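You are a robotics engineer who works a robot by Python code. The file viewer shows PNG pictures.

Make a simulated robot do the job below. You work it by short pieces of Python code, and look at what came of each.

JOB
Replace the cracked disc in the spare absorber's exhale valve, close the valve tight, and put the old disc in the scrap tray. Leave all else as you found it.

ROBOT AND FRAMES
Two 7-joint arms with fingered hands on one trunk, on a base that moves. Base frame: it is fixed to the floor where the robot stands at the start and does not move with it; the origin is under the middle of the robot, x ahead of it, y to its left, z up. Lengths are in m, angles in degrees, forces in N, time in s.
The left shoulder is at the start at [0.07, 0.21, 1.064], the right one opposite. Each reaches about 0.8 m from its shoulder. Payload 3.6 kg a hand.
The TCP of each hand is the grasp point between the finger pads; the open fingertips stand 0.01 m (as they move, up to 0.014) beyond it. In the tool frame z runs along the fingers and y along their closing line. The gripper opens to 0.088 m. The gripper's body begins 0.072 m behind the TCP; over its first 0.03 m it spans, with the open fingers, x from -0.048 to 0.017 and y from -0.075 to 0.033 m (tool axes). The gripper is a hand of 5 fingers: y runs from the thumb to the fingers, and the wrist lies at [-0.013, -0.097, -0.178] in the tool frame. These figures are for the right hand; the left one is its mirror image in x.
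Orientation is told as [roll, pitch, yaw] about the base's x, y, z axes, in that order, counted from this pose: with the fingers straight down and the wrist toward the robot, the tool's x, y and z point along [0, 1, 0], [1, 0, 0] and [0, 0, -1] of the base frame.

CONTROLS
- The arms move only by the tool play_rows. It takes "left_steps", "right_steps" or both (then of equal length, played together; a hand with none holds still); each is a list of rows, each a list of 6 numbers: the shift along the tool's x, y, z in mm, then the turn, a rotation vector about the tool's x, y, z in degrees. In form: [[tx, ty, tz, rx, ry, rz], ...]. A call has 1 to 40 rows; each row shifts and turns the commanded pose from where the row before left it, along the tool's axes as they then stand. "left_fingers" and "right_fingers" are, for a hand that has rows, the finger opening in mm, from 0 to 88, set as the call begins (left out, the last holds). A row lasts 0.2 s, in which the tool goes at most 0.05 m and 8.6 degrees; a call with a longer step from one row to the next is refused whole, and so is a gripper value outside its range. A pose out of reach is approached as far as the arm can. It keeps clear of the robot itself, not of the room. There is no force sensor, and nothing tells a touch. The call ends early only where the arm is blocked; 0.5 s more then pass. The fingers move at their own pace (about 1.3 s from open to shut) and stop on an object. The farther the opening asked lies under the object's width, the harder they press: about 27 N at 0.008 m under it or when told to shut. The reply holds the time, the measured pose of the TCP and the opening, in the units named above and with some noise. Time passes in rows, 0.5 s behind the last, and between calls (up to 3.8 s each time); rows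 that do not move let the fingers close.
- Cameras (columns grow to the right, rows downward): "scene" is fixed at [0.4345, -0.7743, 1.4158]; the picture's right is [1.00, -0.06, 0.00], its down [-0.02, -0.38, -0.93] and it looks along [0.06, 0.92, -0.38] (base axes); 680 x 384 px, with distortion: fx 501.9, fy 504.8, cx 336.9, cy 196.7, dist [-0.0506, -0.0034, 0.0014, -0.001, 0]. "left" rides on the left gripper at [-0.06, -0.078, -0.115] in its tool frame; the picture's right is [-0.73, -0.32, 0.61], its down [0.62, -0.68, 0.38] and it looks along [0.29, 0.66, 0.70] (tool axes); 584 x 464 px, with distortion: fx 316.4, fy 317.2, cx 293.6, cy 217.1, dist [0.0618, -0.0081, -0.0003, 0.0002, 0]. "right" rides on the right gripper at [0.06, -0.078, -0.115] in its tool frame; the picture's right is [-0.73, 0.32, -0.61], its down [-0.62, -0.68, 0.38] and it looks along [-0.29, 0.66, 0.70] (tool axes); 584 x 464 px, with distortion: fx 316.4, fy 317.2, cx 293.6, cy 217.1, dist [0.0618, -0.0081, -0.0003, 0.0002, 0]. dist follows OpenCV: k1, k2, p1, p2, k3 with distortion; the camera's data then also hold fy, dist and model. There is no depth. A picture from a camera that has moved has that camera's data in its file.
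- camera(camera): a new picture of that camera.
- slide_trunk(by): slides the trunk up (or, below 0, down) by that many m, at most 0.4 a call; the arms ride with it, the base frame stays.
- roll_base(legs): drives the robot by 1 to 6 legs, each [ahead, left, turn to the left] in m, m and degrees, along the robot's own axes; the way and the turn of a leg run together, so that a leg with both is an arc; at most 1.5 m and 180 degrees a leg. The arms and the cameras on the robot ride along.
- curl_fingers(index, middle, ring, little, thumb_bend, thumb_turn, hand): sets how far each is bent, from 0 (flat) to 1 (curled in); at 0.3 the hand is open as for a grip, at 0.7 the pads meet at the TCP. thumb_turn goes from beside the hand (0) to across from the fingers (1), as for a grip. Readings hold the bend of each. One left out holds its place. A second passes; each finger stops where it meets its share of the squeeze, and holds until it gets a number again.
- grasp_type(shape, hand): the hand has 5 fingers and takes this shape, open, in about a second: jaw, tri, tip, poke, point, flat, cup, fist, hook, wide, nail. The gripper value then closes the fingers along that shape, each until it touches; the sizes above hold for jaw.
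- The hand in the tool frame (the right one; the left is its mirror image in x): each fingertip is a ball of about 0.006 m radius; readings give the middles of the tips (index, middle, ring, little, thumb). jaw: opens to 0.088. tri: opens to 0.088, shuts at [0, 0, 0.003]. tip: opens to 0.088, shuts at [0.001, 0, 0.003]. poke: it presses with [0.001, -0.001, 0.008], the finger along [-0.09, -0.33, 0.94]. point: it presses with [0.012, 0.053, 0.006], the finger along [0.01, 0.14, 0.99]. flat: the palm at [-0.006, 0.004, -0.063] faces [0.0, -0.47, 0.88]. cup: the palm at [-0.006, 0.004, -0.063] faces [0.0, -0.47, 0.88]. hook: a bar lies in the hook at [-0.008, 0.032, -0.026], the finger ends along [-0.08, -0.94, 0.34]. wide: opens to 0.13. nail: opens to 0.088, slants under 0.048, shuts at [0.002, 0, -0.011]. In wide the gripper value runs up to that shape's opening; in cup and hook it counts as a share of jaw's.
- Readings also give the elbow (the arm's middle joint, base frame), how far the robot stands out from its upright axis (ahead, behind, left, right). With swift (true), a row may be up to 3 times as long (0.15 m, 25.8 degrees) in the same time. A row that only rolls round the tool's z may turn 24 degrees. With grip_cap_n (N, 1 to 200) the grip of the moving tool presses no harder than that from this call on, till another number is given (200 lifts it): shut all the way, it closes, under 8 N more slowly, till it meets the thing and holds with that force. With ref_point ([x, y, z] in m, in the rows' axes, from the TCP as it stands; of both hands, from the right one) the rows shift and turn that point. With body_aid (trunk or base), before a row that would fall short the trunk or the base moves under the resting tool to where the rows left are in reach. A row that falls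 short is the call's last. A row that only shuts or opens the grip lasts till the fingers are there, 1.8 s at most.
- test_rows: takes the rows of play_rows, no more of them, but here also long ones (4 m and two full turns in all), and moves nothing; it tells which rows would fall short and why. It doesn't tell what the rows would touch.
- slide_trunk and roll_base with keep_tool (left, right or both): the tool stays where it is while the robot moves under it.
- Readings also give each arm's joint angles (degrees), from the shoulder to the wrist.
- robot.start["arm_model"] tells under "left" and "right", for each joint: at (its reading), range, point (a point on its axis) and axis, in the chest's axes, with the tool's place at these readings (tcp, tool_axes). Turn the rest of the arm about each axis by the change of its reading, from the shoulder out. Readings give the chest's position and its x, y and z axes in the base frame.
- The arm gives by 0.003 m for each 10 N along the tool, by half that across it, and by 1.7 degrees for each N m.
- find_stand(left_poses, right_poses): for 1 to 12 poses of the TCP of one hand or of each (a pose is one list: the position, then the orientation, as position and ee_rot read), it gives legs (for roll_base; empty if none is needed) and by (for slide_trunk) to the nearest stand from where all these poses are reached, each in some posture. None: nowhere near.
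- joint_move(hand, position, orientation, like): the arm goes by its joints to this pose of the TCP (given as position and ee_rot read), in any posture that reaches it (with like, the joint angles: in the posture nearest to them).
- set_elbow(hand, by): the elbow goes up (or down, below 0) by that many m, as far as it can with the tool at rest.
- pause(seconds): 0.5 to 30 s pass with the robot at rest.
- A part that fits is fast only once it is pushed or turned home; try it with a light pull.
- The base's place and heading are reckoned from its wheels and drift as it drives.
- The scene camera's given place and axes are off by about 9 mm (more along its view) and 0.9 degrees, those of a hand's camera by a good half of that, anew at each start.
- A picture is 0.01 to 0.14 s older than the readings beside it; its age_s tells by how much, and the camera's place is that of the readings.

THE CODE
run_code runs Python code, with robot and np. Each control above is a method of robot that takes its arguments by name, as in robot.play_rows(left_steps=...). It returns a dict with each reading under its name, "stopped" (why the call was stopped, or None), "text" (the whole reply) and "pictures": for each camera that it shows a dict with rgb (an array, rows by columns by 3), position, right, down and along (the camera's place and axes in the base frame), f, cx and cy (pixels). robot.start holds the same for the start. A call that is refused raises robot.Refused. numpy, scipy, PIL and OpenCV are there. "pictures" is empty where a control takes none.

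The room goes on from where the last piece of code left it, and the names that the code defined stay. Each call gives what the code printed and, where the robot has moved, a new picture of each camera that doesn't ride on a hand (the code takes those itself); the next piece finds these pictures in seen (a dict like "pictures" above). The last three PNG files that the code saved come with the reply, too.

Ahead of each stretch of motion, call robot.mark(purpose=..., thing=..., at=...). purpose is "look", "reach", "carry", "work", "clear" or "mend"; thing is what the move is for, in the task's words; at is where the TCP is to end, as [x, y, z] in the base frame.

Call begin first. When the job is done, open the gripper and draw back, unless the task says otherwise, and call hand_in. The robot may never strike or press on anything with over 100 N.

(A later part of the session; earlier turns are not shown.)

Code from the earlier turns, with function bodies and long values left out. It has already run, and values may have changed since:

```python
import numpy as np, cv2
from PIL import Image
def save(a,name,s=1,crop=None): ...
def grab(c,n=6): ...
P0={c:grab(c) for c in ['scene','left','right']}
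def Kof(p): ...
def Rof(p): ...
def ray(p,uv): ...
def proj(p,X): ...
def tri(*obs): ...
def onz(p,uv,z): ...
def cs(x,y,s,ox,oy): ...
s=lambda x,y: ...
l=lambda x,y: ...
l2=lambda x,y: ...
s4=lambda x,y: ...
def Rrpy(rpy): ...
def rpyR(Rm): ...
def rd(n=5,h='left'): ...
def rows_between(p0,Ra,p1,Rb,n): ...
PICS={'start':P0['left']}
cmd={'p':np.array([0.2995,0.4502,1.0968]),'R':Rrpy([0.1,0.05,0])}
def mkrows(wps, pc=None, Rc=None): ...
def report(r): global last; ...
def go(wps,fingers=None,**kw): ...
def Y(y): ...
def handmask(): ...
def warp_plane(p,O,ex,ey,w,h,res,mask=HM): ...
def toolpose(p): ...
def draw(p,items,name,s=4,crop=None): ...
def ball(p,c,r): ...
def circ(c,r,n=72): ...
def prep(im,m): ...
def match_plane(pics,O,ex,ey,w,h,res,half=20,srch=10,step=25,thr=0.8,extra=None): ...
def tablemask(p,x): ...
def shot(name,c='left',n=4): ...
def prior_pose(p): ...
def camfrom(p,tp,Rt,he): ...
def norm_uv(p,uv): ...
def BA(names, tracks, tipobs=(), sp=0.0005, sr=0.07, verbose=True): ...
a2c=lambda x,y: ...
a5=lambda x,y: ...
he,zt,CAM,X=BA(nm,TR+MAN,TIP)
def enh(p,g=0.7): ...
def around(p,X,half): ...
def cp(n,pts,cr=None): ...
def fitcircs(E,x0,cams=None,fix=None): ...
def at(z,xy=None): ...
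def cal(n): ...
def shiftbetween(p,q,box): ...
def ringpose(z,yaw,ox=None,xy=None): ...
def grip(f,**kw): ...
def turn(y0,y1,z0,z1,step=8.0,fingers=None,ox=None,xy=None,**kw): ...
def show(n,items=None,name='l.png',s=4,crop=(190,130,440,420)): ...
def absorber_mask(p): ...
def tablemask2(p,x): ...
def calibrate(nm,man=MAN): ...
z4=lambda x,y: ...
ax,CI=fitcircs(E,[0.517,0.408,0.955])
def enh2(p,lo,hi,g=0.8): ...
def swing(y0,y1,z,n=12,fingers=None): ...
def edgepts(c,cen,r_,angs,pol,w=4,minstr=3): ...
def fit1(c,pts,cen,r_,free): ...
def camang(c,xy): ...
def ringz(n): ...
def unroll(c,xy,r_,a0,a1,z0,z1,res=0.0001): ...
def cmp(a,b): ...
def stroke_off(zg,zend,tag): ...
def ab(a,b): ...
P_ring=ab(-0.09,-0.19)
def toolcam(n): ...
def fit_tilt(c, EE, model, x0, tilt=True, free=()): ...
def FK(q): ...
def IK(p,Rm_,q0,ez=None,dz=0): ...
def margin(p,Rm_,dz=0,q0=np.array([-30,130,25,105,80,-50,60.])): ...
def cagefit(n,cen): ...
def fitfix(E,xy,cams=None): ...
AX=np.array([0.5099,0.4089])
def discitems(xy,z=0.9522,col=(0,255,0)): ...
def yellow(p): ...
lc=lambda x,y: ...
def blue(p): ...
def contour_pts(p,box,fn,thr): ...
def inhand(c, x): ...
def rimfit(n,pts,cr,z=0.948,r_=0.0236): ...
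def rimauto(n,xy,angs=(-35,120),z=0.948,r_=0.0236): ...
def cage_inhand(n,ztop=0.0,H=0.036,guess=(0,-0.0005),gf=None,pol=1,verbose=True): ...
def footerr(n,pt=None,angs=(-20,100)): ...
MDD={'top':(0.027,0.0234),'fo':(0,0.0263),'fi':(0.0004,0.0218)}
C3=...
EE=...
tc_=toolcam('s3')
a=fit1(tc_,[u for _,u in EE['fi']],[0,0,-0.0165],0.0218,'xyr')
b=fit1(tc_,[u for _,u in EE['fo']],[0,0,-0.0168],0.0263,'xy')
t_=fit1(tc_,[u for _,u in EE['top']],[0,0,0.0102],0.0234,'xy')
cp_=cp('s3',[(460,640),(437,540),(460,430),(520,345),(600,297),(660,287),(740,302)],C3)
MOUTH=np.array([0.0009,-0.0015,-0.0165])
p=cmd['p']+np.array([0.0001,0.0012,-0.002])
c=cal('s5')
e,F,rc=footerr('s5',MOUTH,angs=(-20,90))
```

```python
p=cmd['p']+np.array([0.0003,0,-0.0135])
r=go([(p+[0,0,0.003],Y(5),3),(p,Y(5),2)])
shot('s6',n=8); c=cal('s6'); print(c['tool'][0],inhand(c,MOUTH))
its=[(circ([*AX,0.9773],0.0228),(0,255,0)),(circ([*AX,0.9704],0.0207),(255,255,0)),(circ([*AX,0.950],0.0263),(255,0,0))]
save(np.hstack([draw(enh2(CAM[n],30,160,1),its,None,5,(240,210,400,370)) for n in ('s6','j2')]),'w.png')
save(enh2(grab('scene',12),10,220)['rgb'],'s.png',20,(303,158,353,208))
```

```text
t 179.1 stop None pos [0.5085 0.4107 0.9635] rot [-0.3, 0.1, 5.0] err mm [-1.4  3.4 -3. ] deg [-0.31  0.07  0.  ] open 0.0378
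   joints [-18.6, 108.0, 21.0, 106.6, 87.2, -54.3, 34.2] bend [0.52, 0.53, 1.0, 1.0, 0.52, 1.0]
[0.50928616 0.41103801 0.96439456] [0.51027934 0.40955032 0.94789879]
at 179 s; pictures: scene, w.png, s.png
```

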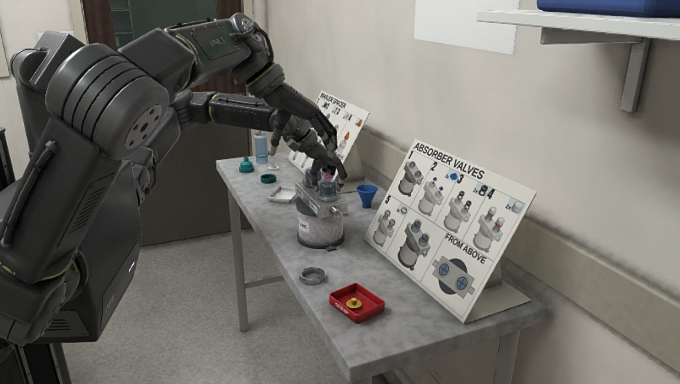

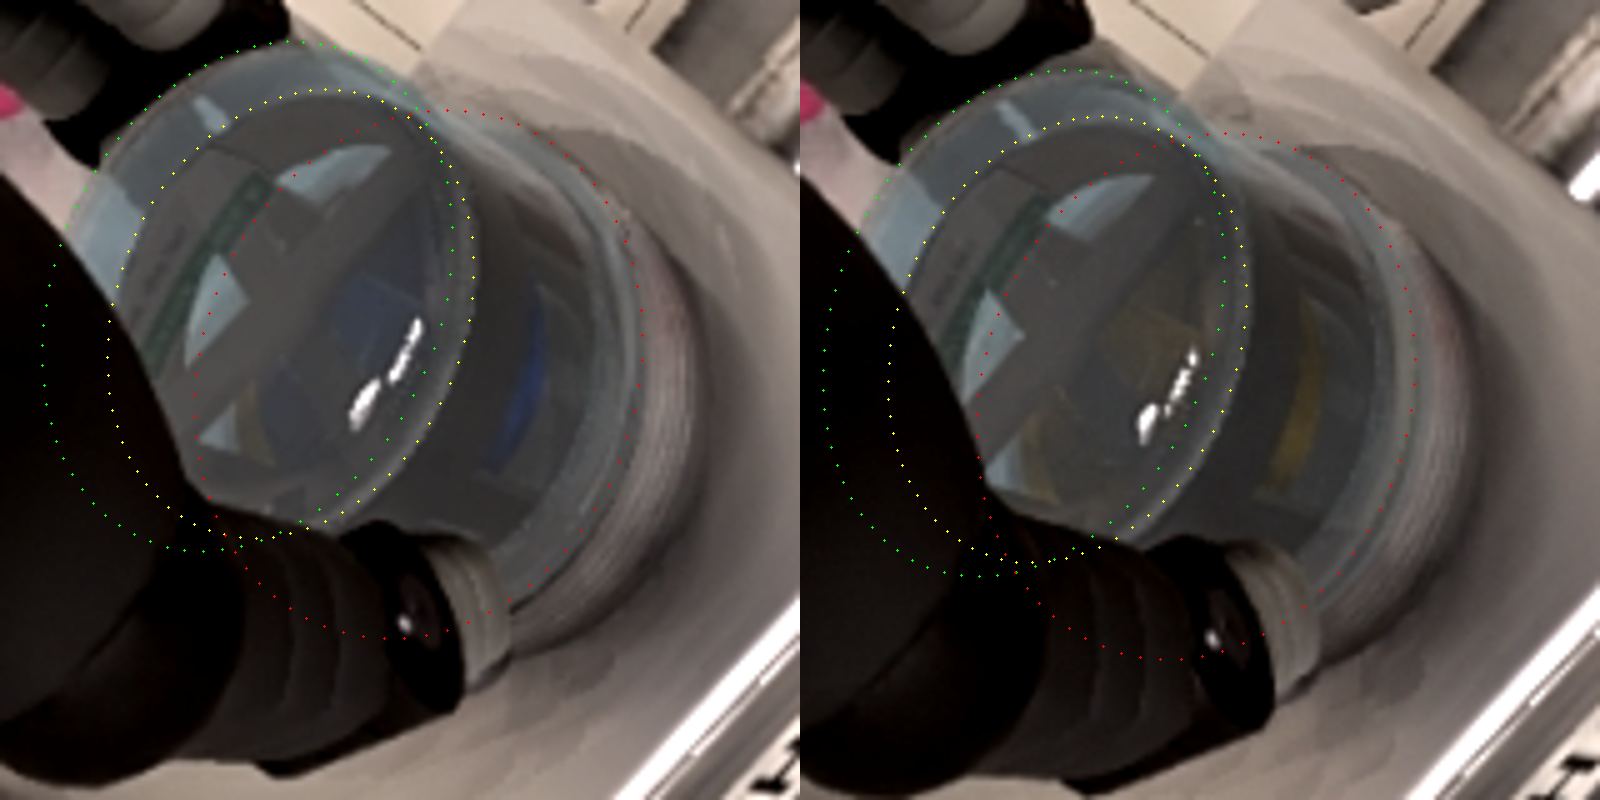

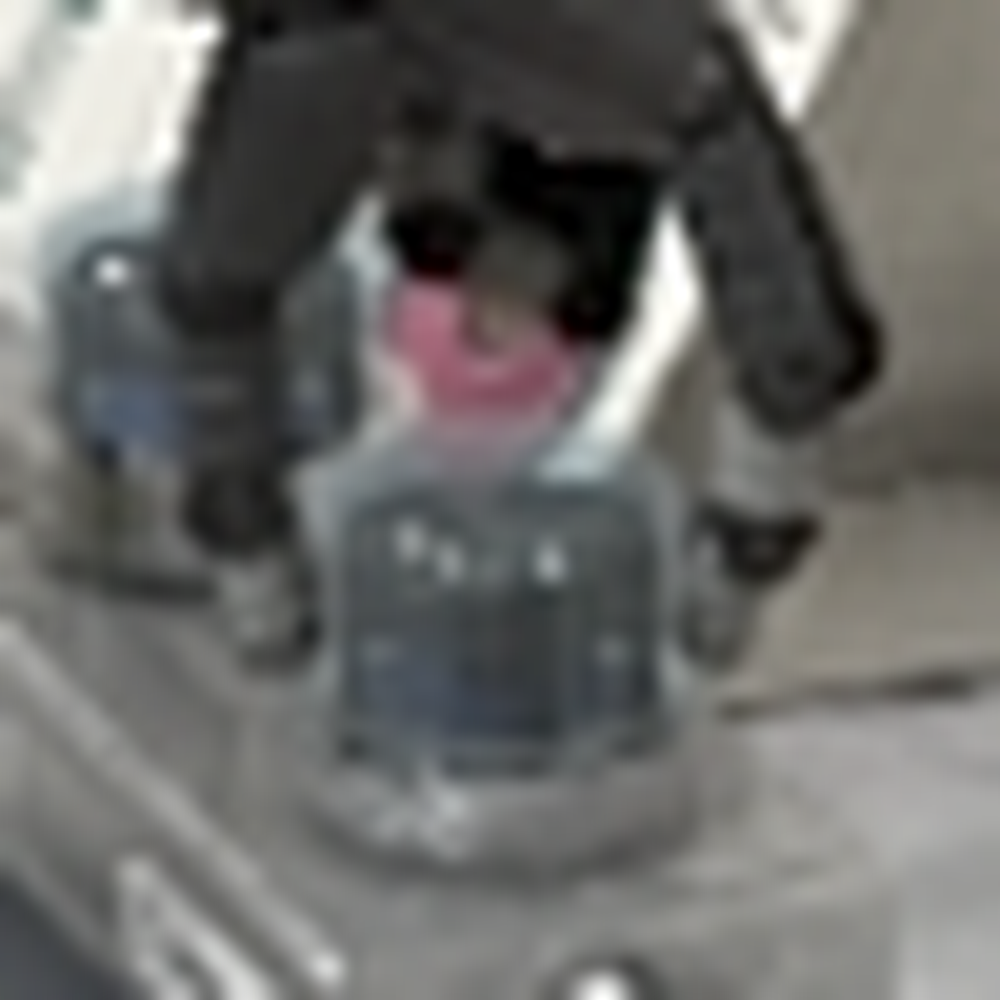

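```python
p=cmd['p']+np.array([0,0,-0.002])
r=go([(p,Y(5),2)])
robot.mark(purpose='clear',thing='dome of the exhale valve',at=at(1.016).tolist())
r=grip(64)
r=go([(p+[0,0,0.03],Y(5),2),(p+[0,-0.002,0.053],Y(5),2)])
shot('s7',n=8); c=cal('s7'); print(c['tool'][0])
save(np.hstack([draw(enh2(CAM[n],30,160,1),its,None,6,(295,235,425,375)) for n in ('s7','j0')]),'w.png')
save(enh2(grab('scene',12),10,220)['rgb'],'s.png',20,(303,158,353,208))
```

```text
t 179.8 stop None pos [0.5094 0.4104 0.9648] rot [-0.3, 0.0, 4.9] err mm [-0.5  3.1  0.3] deg [-0.3  -0.03 -0.1 ] open 0.0378
   joints [-18.7, 108.0, 21.0, 106.6, 87.1, -54.1, 34.2] bend [0.52, 0.53, 1.0, 1.0, 0.52, 1.0]
t 181.5 stop None pos [0.5103 0.411  0.9623] rot [-0.3, 0.0, 4.9] err mm [ 0.4  3.7 -2.2] deg [-0.3  -0.03 -0.1 ] open 0.0655
   joints [-18.8, 107.9, 20.9, 106.7, 86.9, -54.0, 34.3] bend [0.41, 0.41, 0.95, 0.98, 0.4, 0.99]
   tips [[-0.0075, 0.0384, 0.0035], [0.0071, 0.0385, 0.0028], [0.0211, -0.0068, -0.0464], [0.0307, -0.006, -0.0534], [0.0002, -0.0395, 0.0031]]
t 182.9 stop None pos [0.5083 0.4079 1.0153] rot [-0.3, 0.0, 4.9] err mm [-1.6  2.6 -2.2] deg [-0.3  -0.03 -0.1 ] open 0.0654
   joints [-16.9, 109.9, 26.1, 103.8, 92.5, -60.2, 31.1] bend [0.41, 0.41, 0.95, 0.96, 0.4, 0.99]
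[0.50853311 0.40828245 1.01530819]
at 183 s; pictures: scene, w.png, s.png
```

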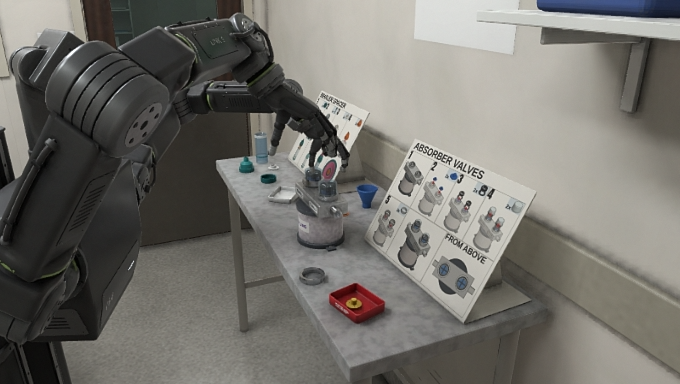

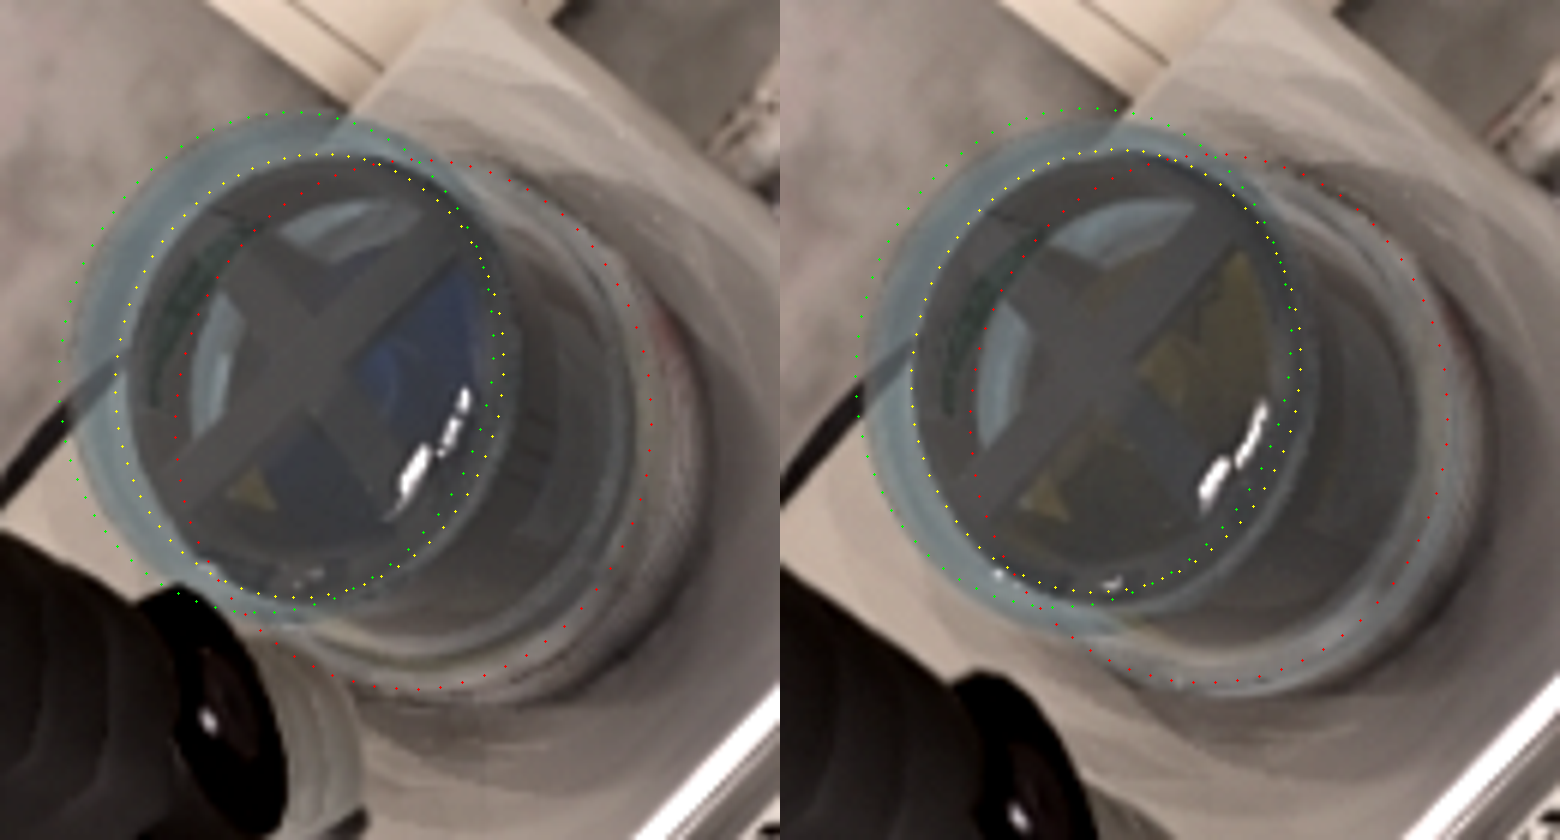

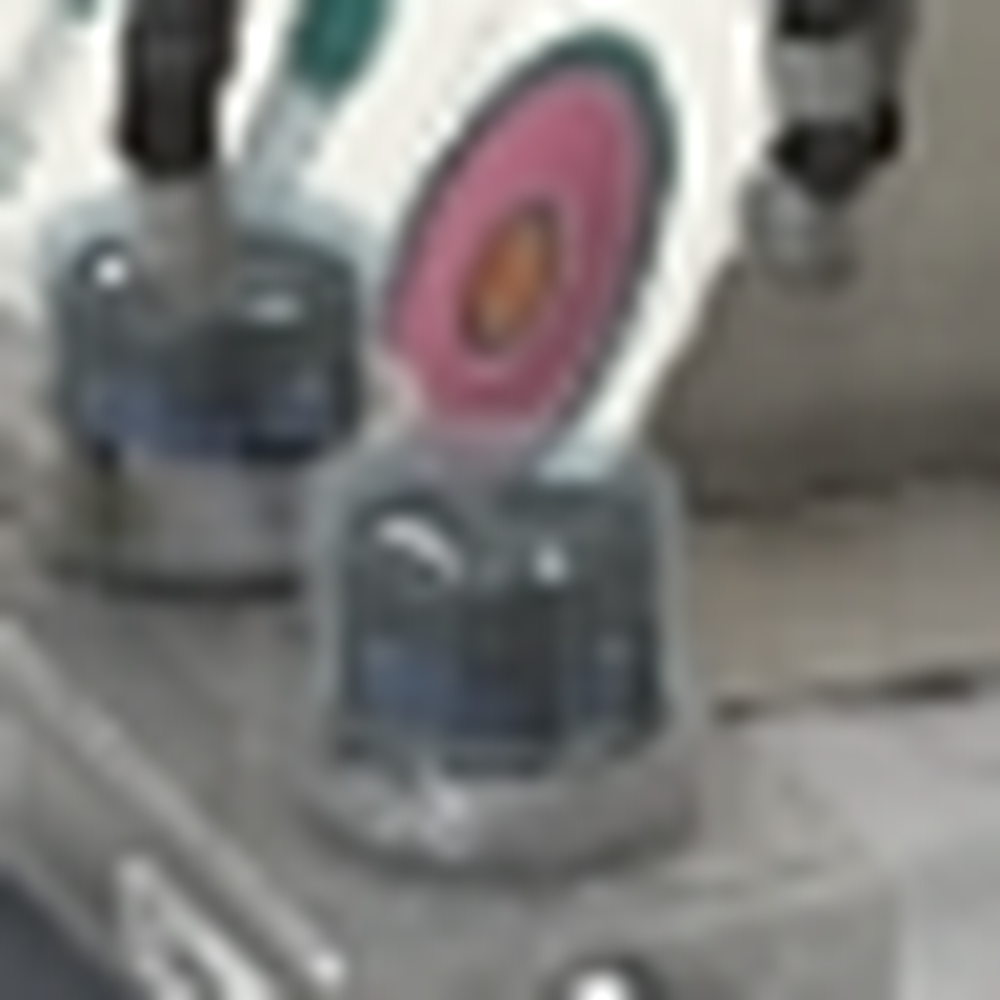

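```python
save(np.hstack([draw(enh2(CAM[n],45,140,1),[],None,9,(340,255,425,365)) for n in ('s7','j0')]),'w.png')
sc=grab('scene',12)
save(np.hstack([np.array(Image.fromarray(enh2(q,20,200)['rgb']).crop((310,172,346,206)).resize((792,748),Image.LANCZOS)) for q in (sc,P0['scene'])]),'s.png')
def chroma(p):
    q=dict(p); f=p['rgb'].astype(float); y=np.clip((f[...,2]-f[...,0])*9+160,0,255).astype(np.uint8); q['rgb']=np.dstack([y]*3); return q
save(np.hstack([draw(chroma(CAM[n]),its,None,6,(295,235,425,375)) for n in ('s7','j0')]),'w2.png')
```

```text
at 183 s; pictures: w.png, s.png, w2.png
```

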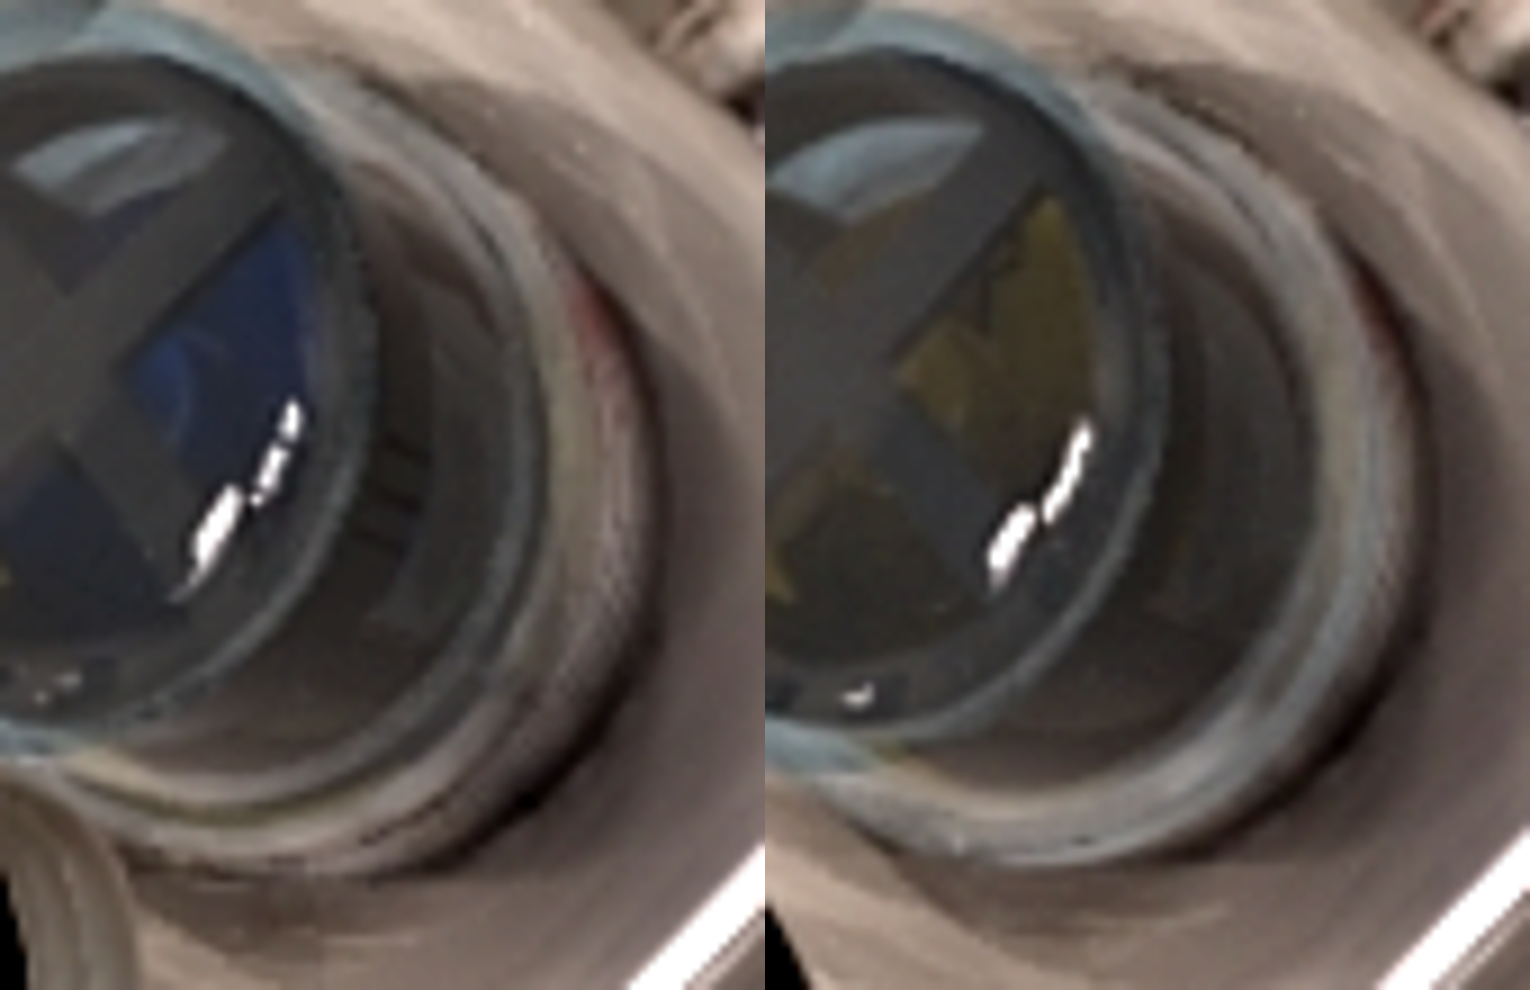

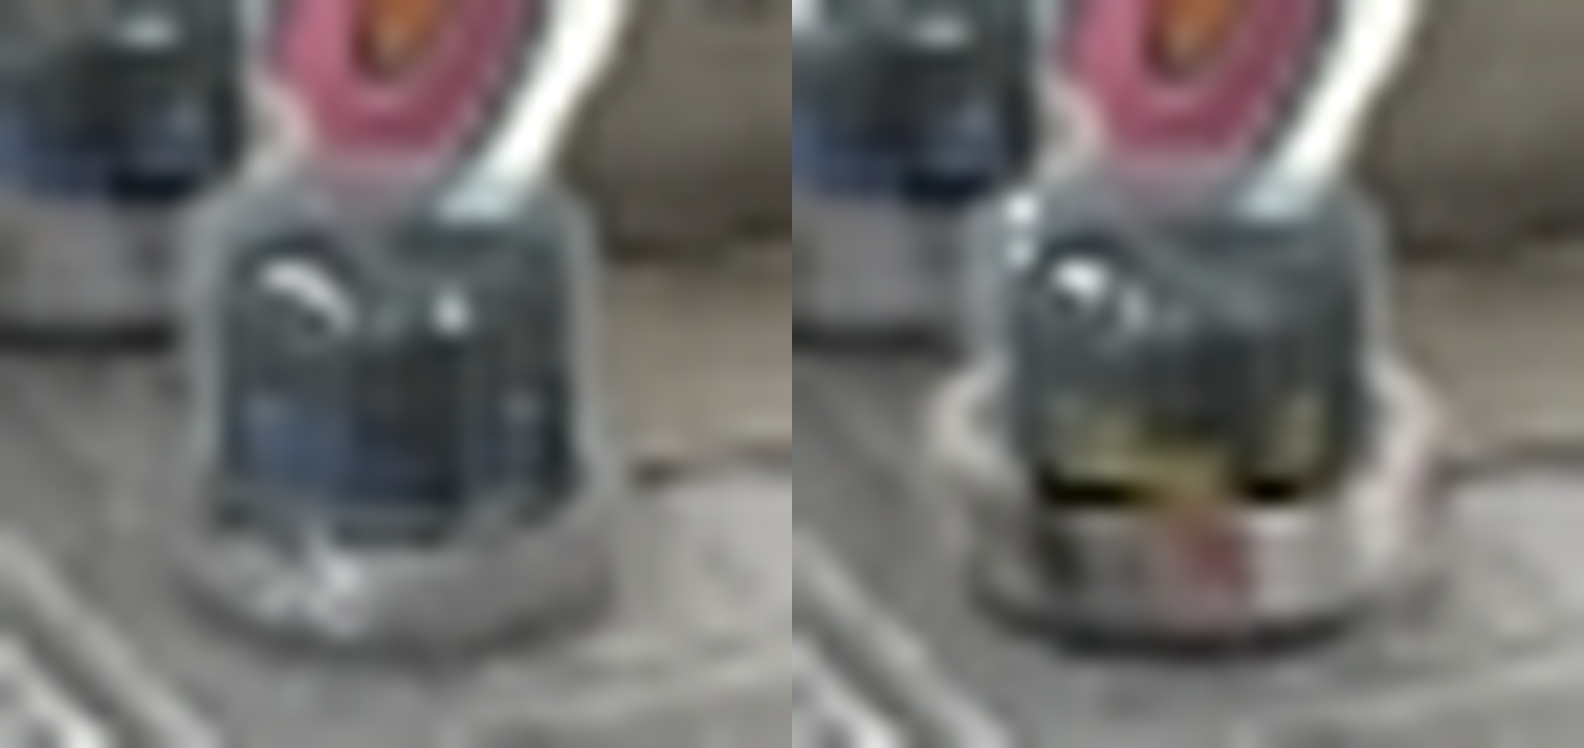

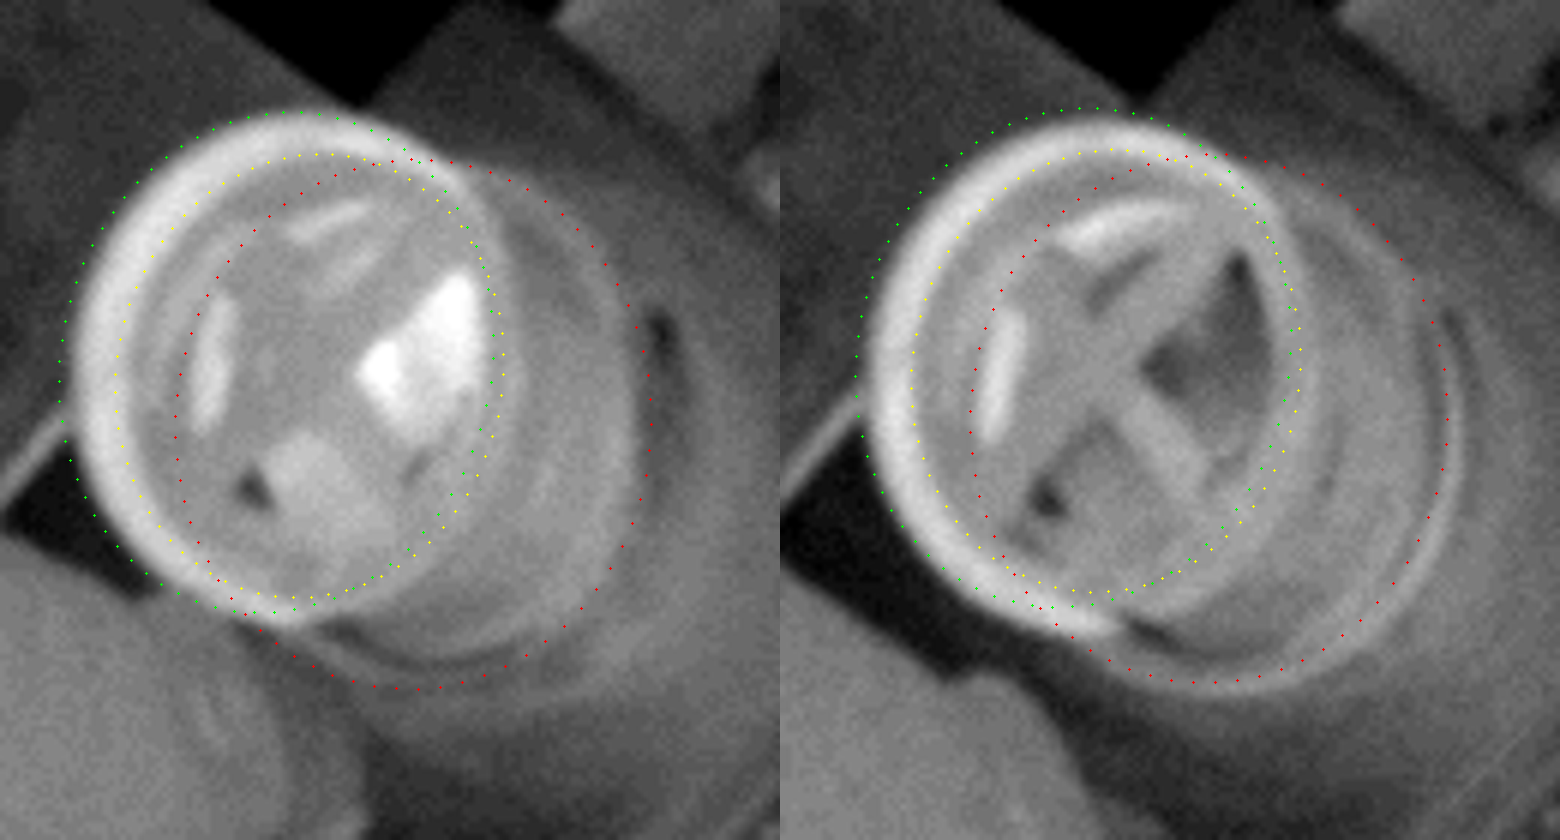

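```python
print(CI)
print(last['left_fingertips'], last['left_bend'])
for n in ['i0','i1','i2','i3']:
    print(n, CAM[n]['tool'][0].round(4), rpyR(CAM[n]['tool'][1]).round(1), PICS[n]['cmd'][0].round(4), PICS[n]['tips'].round(4).tolist())
sc=grab('scene',4); save(sc['rgb'],'sc.png',2)
l=grab('left',4); save(l['rgb'],'l.png',2)
draw(enh(CAM['i3']),[(circ([*P_ring,0.798+0.0142],0.029),(0,255,0)),(circ([*P_ring,0.798],0.029),(255,0,0))],'i3.png',2)
```

```text
{'cage_top': (np.float64(0.9704003905927417), np.float64(0.02068382706963307)), 'dome_top': (np.float64(0.9772897928397835), np.float64(0.022287214820806305)), 'ring_bot': (np.float64(0.9379839504011965), np.float64(0.028785426682142488)), 'ring_top': (np.float64(0.9537379907851766), np.float64(0.02934632957024076)), 'dome_ring': (np.float64(0.9521674287407935), np.float64(0.02343263110993302))}
[[-0.0077, 0.0379, 0.0035], [0.0071, 0.0385, 0.0028], [0.0211, -0.0068, -0.0464], [0.03, -0.0069, -0.0513], [0.0002, -0.0395, 0.0031]] [0.41, 0.41, 0.95, 0.96, 0.4, 0.99]
i0 [0.511  0.4075 1.0038] [ 0.3  0.2 80.2] [0.5138 0.4098 1.005 ] [[-0.006, 0.0302, 0.0033], [0.0094, 0.031, 0.0036], [0.0229, 0.0275, 0.0002], [0.0357, 0.0256, -0.0103], [0.0, -0.0303, 0.0019]]
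i1 [0.4653 0.2436 0.8249] [-0.1 -0.  20.1] [0.4678 0.2466 0.825 ] [[-0.0065, 0.0288, 0.0032], [0.0094, 0.0304, 0.0044], [0.0233, 0.0265, -0.0004], [0.0357, 0.0256, -0.0103], [-0.0009, -0.0306, 0.0019]]
i2 [0.4659 0.2441 0.8105] [ 0.  -0.2 20.2] [0.4678 0.2466 0.808 ] [[-0.0065, 0.0288, 0.0032], [0.0094, 0.0304, 0.0044], [0.0233, 0.0265, -0.0004], [0.0357, 0.0256, -0.0103], [-0.0009, -0.0306, 0.0019]]
i3 [0.4665 0.2431 0.8093] [ 0.  -0.2 20.2] [0.4678 0.2466 0.808 ] [[-0.0052, 0.0416, 0.0031], [0.0094, 0.0459, 0.0028], [0.023, 0.0437, 0.0002], [0.0361, 0.0422, -0.0127], [-0.0007, -0.0423, 0.0013]]
at 183 s; pictures: sc.png, l.png, i3.png
```

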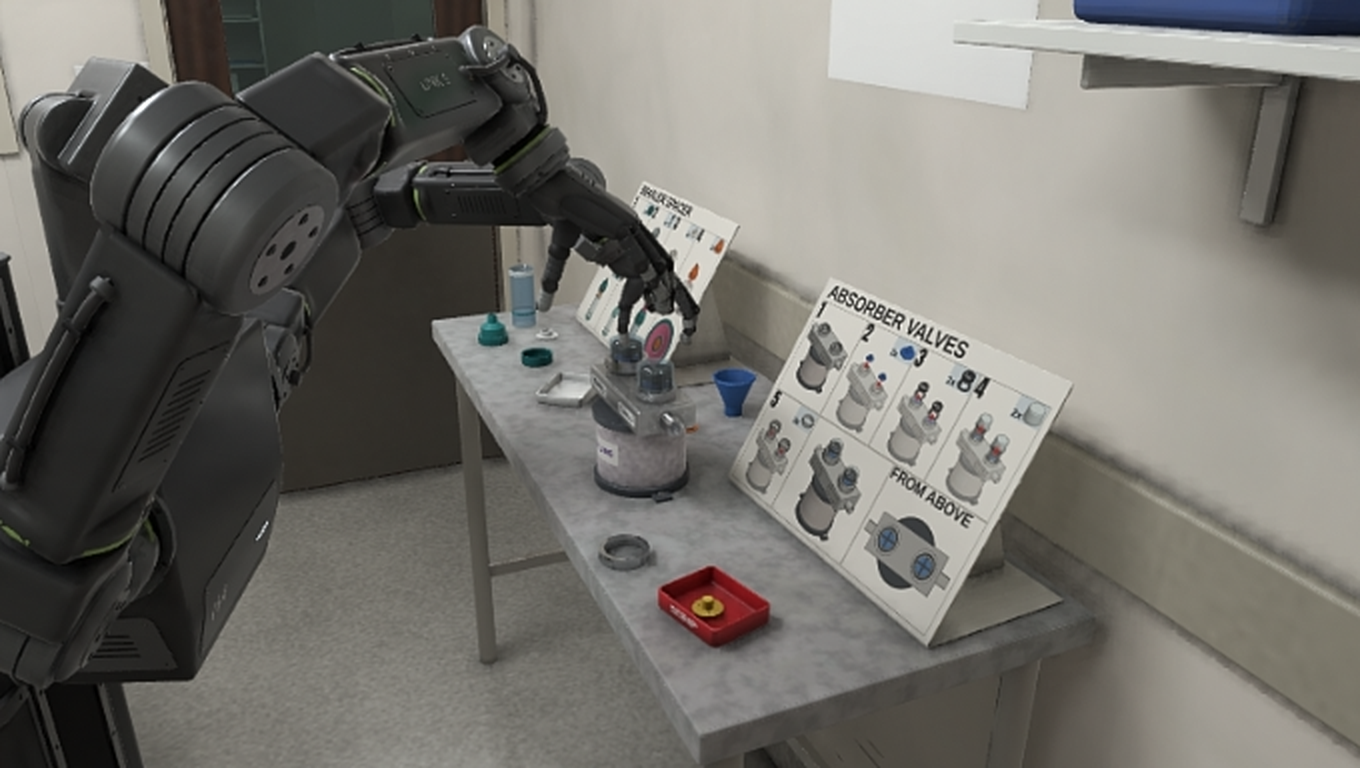

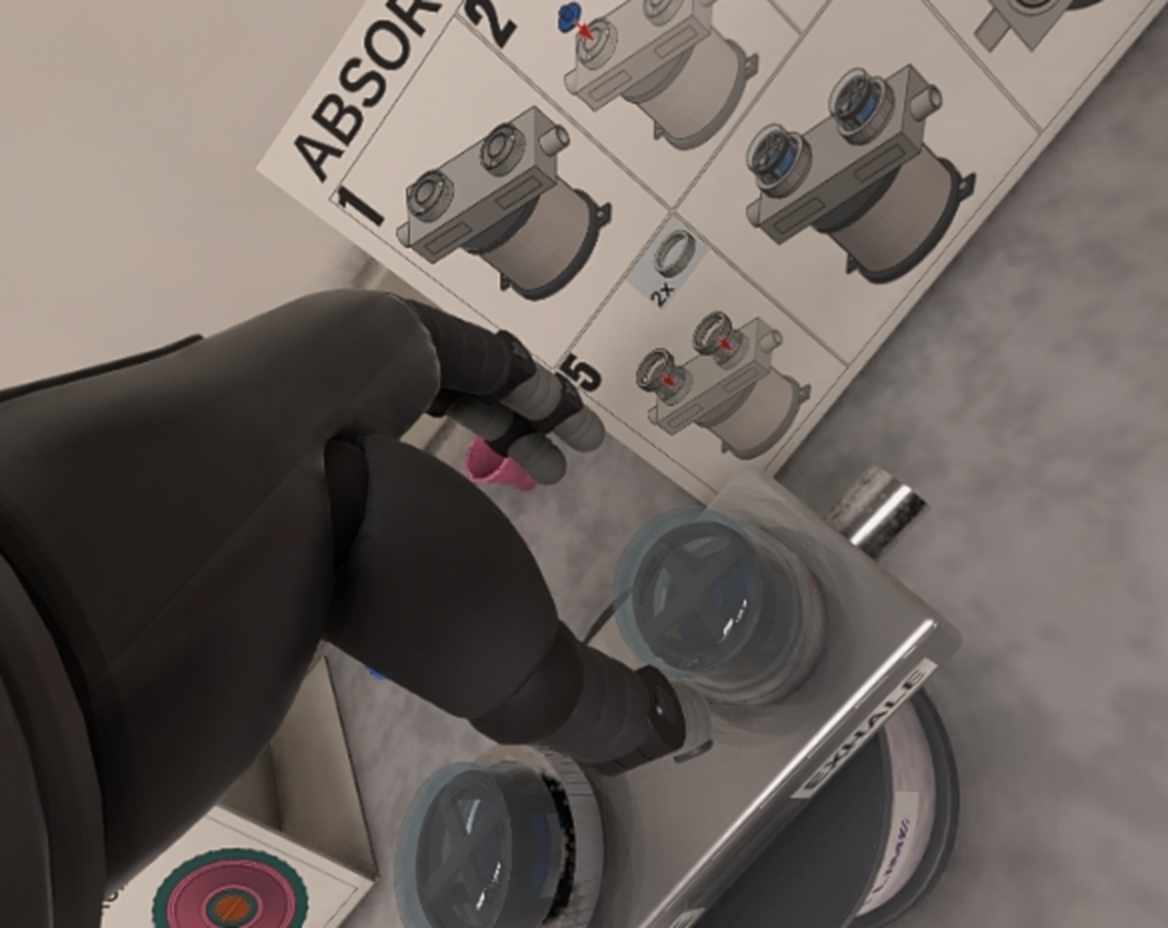

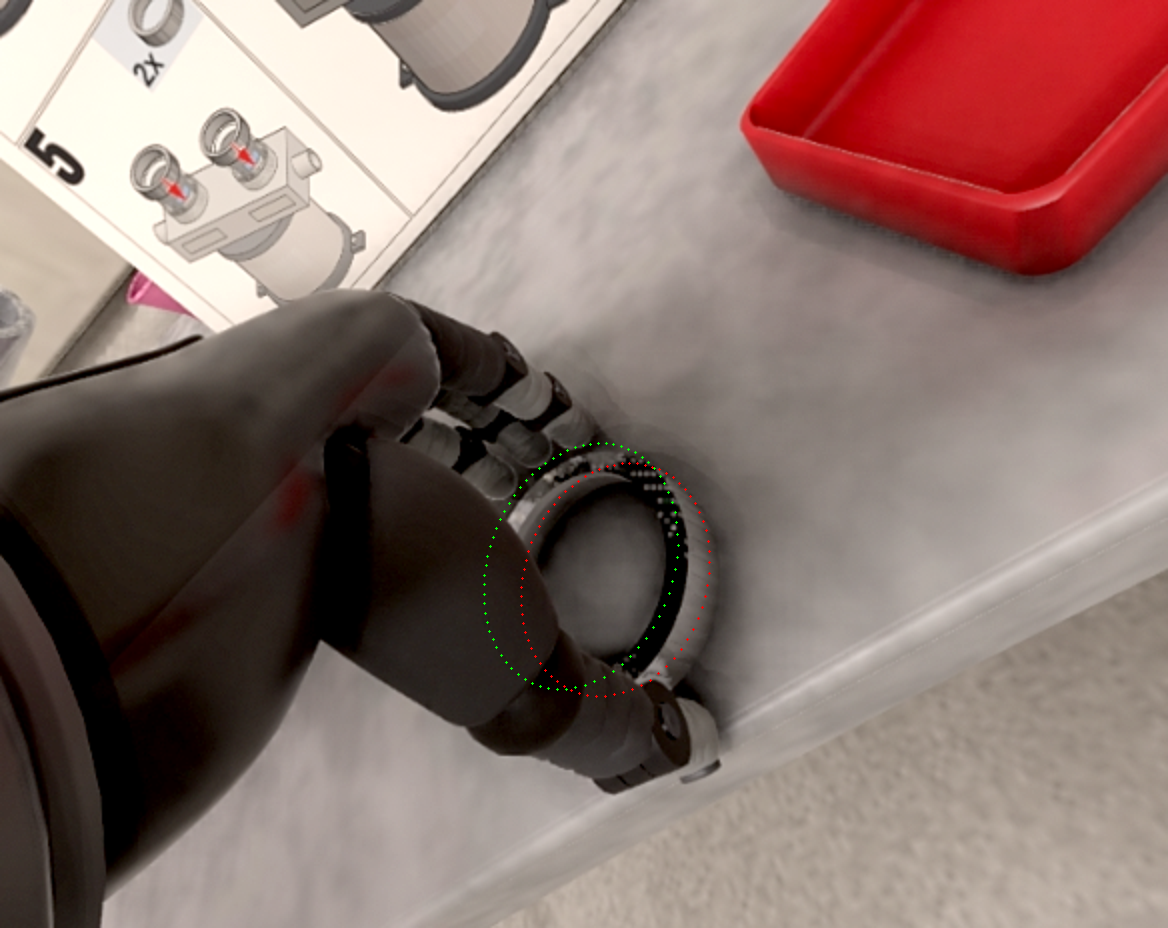

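```python
cr=((235,205,375,360),7)
draw(enh(CAM['i3']),[],'i3.png',7,cr[0])
draw(enh(CAM['i2']),[],'i2.png',7,cr[0])
```

```text
at 183 s; pictures: i3.png, i2.png
```

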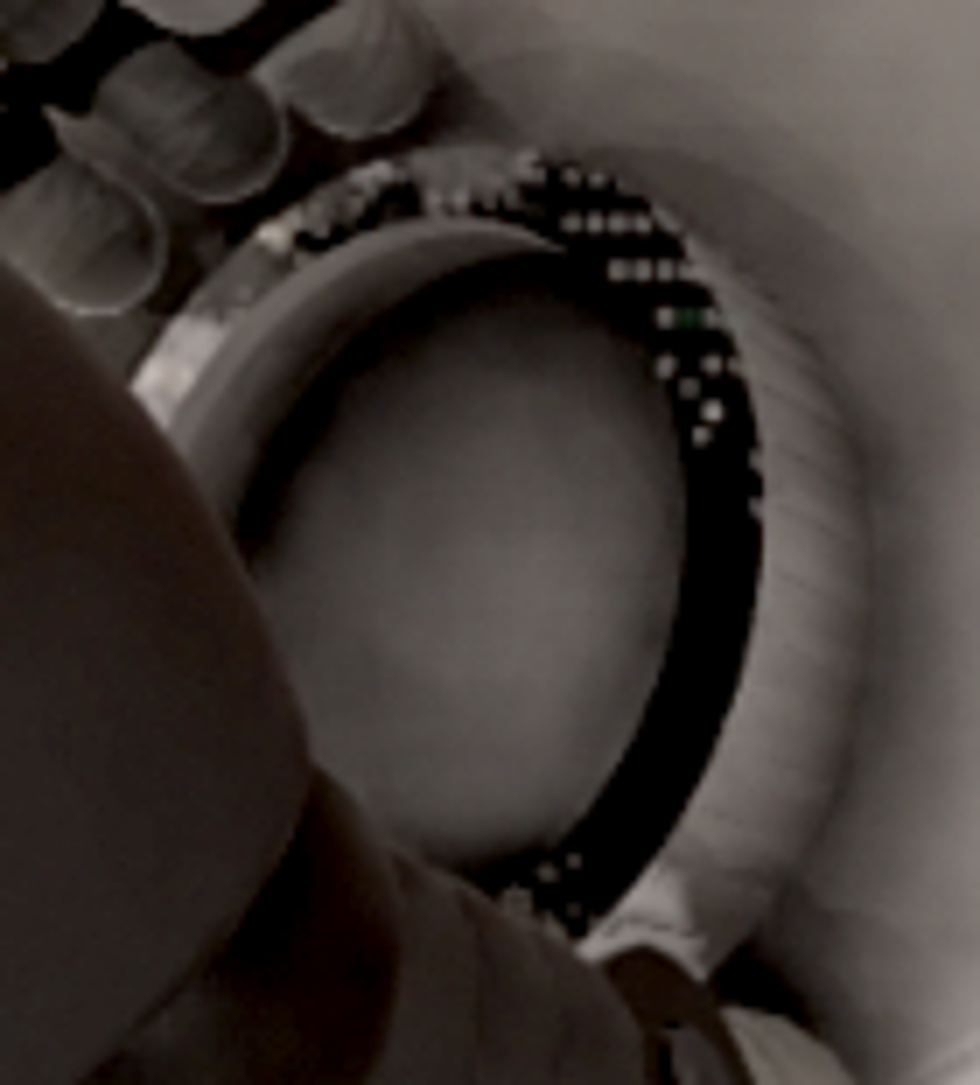

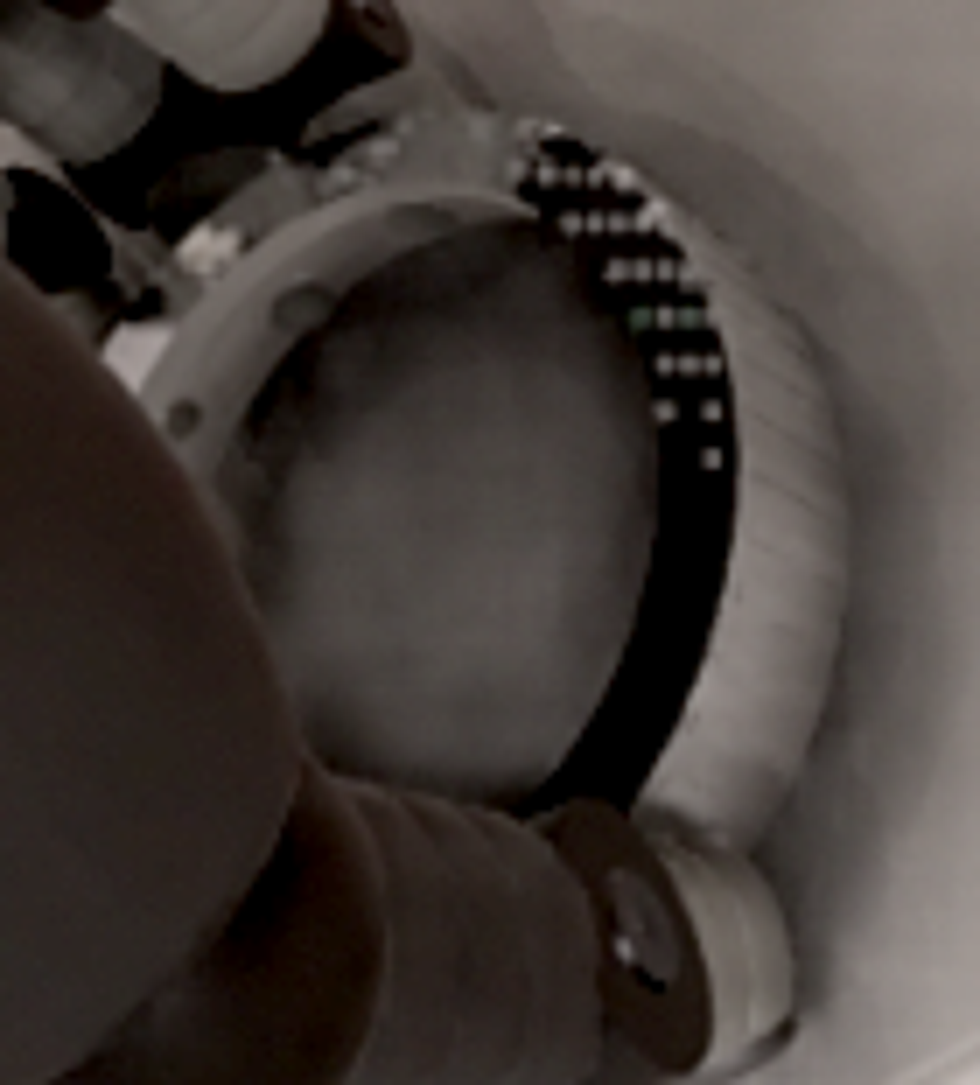

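```python
E={'to':cp('i3',[(133,385),(200,290),(290,205),(400,155),(500,143),(600,170),(690,255),(745,380),(763,500),(757,620),(725,750),(670,850),(610,915)],cr),
   'ti':cp('i3',[(180,425),(240,325),(320,255),(400,222),(480,220),(560,250),(686,500),(678,620),(645,730),(590,820)],cr),
   'bo':cp('i3',[(800,350),(850,450),(870,570),(855,720),(815,840),(760,925)],cr)}
RM={'to':(0,0.029),'ti':(0,0.0238),'bo':(-0.0142,0.029)}
x=fit_tilt(CAM['i3'],E,RM,[*P_ring,0.812],tilt=False)
x=fit_tilt(CAM['i3'],E,RM,[*P_ring,0.812],tilt=True)
E2={'to':cp('i2',[(105,360),(180,250),(400,120),(530,120),(620,165),(690,260),(735,420),(735,530),(710,660),(670,750),(635,810)],cr),
   'ti':cp('i2',[(145,385),(230,275),(330,205),(430,182),(530,205),(655,450),(650,570),(615,690),(560,775)],cr),
   'bo':cp('i2',[(790,320),(840,450),(845,580),(820,700),(770,820)],cr)}
x2=fit_tilt(CAM['i2'],E2,RM,[*P_ring,0.814],tilt=True)
x2=fit_tilt(toolcam('i2'),E2,RM,[0,0.003,0.006],tilt=True)
x3=fit_tilt(toolcam('i3'),E,RM,[0,0.003,0.002],tilt=False)
```

```text
centre [0.4621 0.2463 0.8145] tilt [ 0. -0.] free [] rms 0.4
centre [0.4629 0.2473 0.8126] tilt [-0.3 -2.1] free [] rms 0.36
centre [0.4645 0.2486 0.816 ] tilt [ 0.8 -1.1] free [] rms 0.2
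centre [0.0003 0.0047 0.0055] tilt [ 0.4 -1.1] free [] rms 0.2
centre [-0.0028  0.0046  0.0049] tilt [-0. -0.] free [] rms 0.39
at 183 s; pictures: none, as the robot has not moved
```

```python
PR=np.array([0.4625,0.2467])
off=np.array([-0.0018,-0.001,0])   # measured minus commanded, expected near there
pa,Ra=ringpose(0.832,20,0.004,PR)
wps=[(np.array([0.494,0.345,1.010]),Y(10),3),(np.array([0.473,0.272,0.955]),Y(16),4),(np.array([pa[0]+0.002,pa[1]+0.001,0.875]),Y(20),3),(pa-off,Ra,3)]
rows,_,_=mkrows(wps)
print(robot.test_rows(left_steps=rows)['text'][:600])
robot.mark(purpose='reach',thing='ring of the exhale valve',at=ringpose(0.8095,20,0.004,PR)[0].tolist())
r=robot.grasp_type(shape='jaw',hand='left'); report(r)
r=go(wps,fingers=76,grip_cap_n=200)
shot('t0'); cal('t0'); print(CAM['t0']['tool'][0], r['left_fingertips'])
draw(enh(CAM['t0']),[(circ([*PR,0.8135],0.029),(0,255,0)),(circ([*PR,0.8135],0.0238),(0,255,0)),(circ([*PR,0.7993],0.029),(255,0,0))],'l.png',6,(250,210,410,380))
```

```text
every row is in reach
left fingertips at the last pose, as now bent (base frame): [[0.503, 0.252, 0.828], [0.498, 0.266, 0.828], [0.452, 0.265, 0.878], [0.448, 0.273, 0.883], [0.428, 0.234, 0.828]]
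t 183.8 stop None pos [0.5083 0.408  1.0153] rot [-0.3, 0.0, 4.9] err mm [-1.6  2.7 -2.2] deg [-0.3  -0.03 -0.1 ] open 0.083
   joints [-16.9, 109.9, 26.1, 103.8, 92.5, -60.2, 31.1] bend [0.3, 0.3, 0.37, 0.4, 0.34, 0.97]
t 187.1 stop None pos [0.4633 0.2471 0.8301] rot [0.0, 0.1, 19.8] err mm [-2.4  3.2 -1.9] deg [-0.03  0.09 -0.2 ] open 0.074
   joints [-49.1, 132.7, 28.6, 130.8, 49.2, -58.9, 113.6] bend [0.36, 0.35, 0.35, 0.35, 0.37, 0.98]
[0.46308586 0.24681601 0.83126216] [[-0.0048, 0.044, 0.0029], [0.0088, 0.0442, 0.0037], [0.0226, 0.046, 0.0005], [0.0356, 0.0444, -0.014], [0.0001, -0.0447, 0.0014]]
at 187 s; pictures: scene, l.png
```

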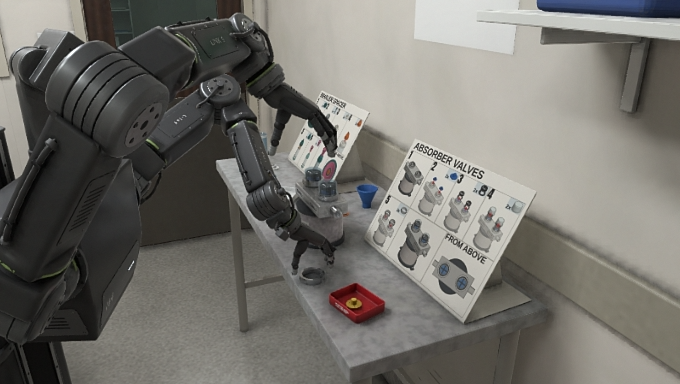

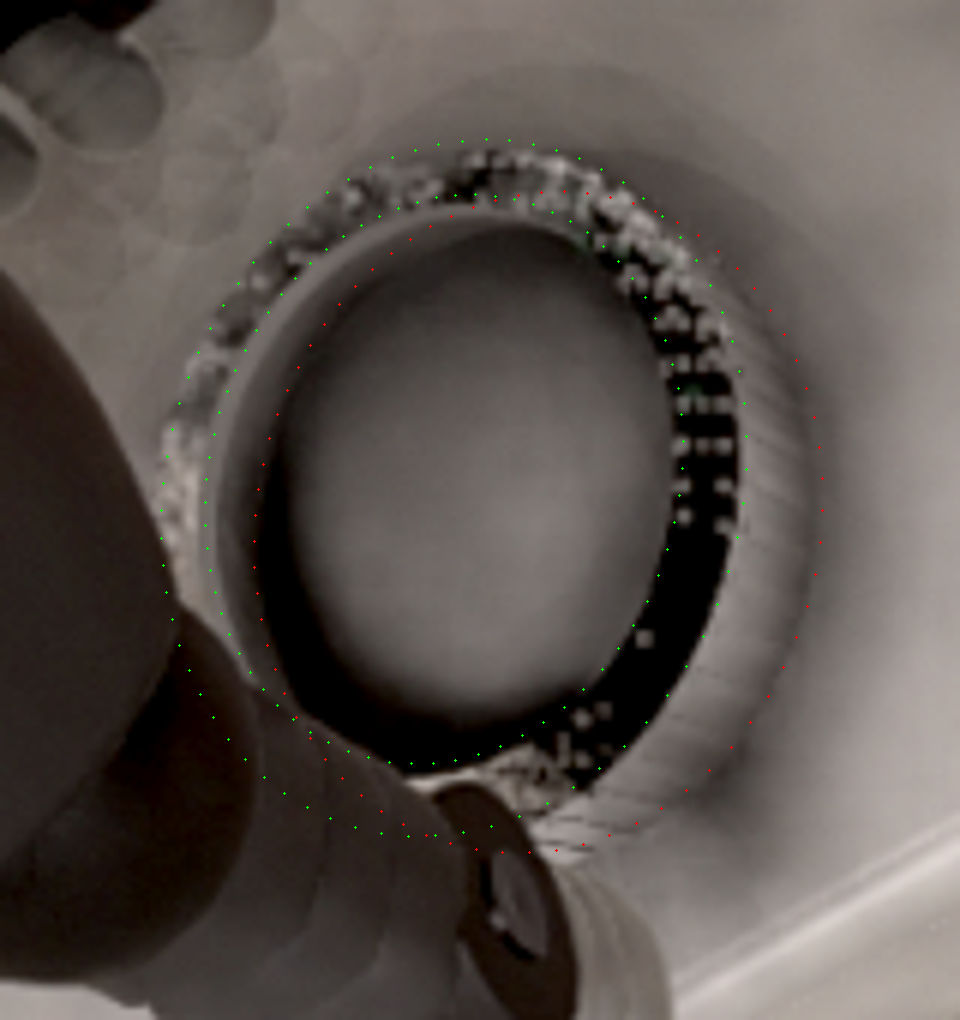

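```python
cr=((250,210,410,380),6)
E={'to':cp('t0',[(160,470),(175,405),(215,325),(270,245),(345,185),(420,158),(500,148),(580,168),(660,225),(720,310),(738,420),(735,520),(712,620),(675,700),(630,750),(585,790)],cr),
   'ti':cp('t0',[(203,500),(218,415),(255,335),(310,265),(380,220),(460,205),(540,218),(610,262),(660,350),(673,460),(662,560),(625,650),(575,705),(500,755),(420,775)],cr),
   'bo':cp('t0',[(775,340),(808,450),(808,560),(785,660),(735,745),(670,805),(600,848)],cr)}
x=fit_tilt(CAM['t0'],E,RM,[*PR,0.813],tilt=False)
xt=fit_tilt(toolcam('t0'),E,RM,[0,0.004,-0.018],tilt=False)
x=fit_tilt(CAM['t0'],E,RM,[*PR,0.813],tilt=False,free=(('to',1),('ti',1)))
print(CAM['t0']['tool'][0])
```

```text
centre [0.4618 0.2472 0.8137] tilt [ 0. -0.] free [] rms 0.24
centre [-0.0011  0.0007 -0.0174] tilt [ 0. -0.] free [] rms 0.25
centre [0.4621 0.2479 0.8126] tilt [-0.  0.] free [0.0294 0.024 ] rms 0.21
[0.46308586 0.24681601 0.83126216]
at 187 s; pictures: none, as the robot has not moved
```

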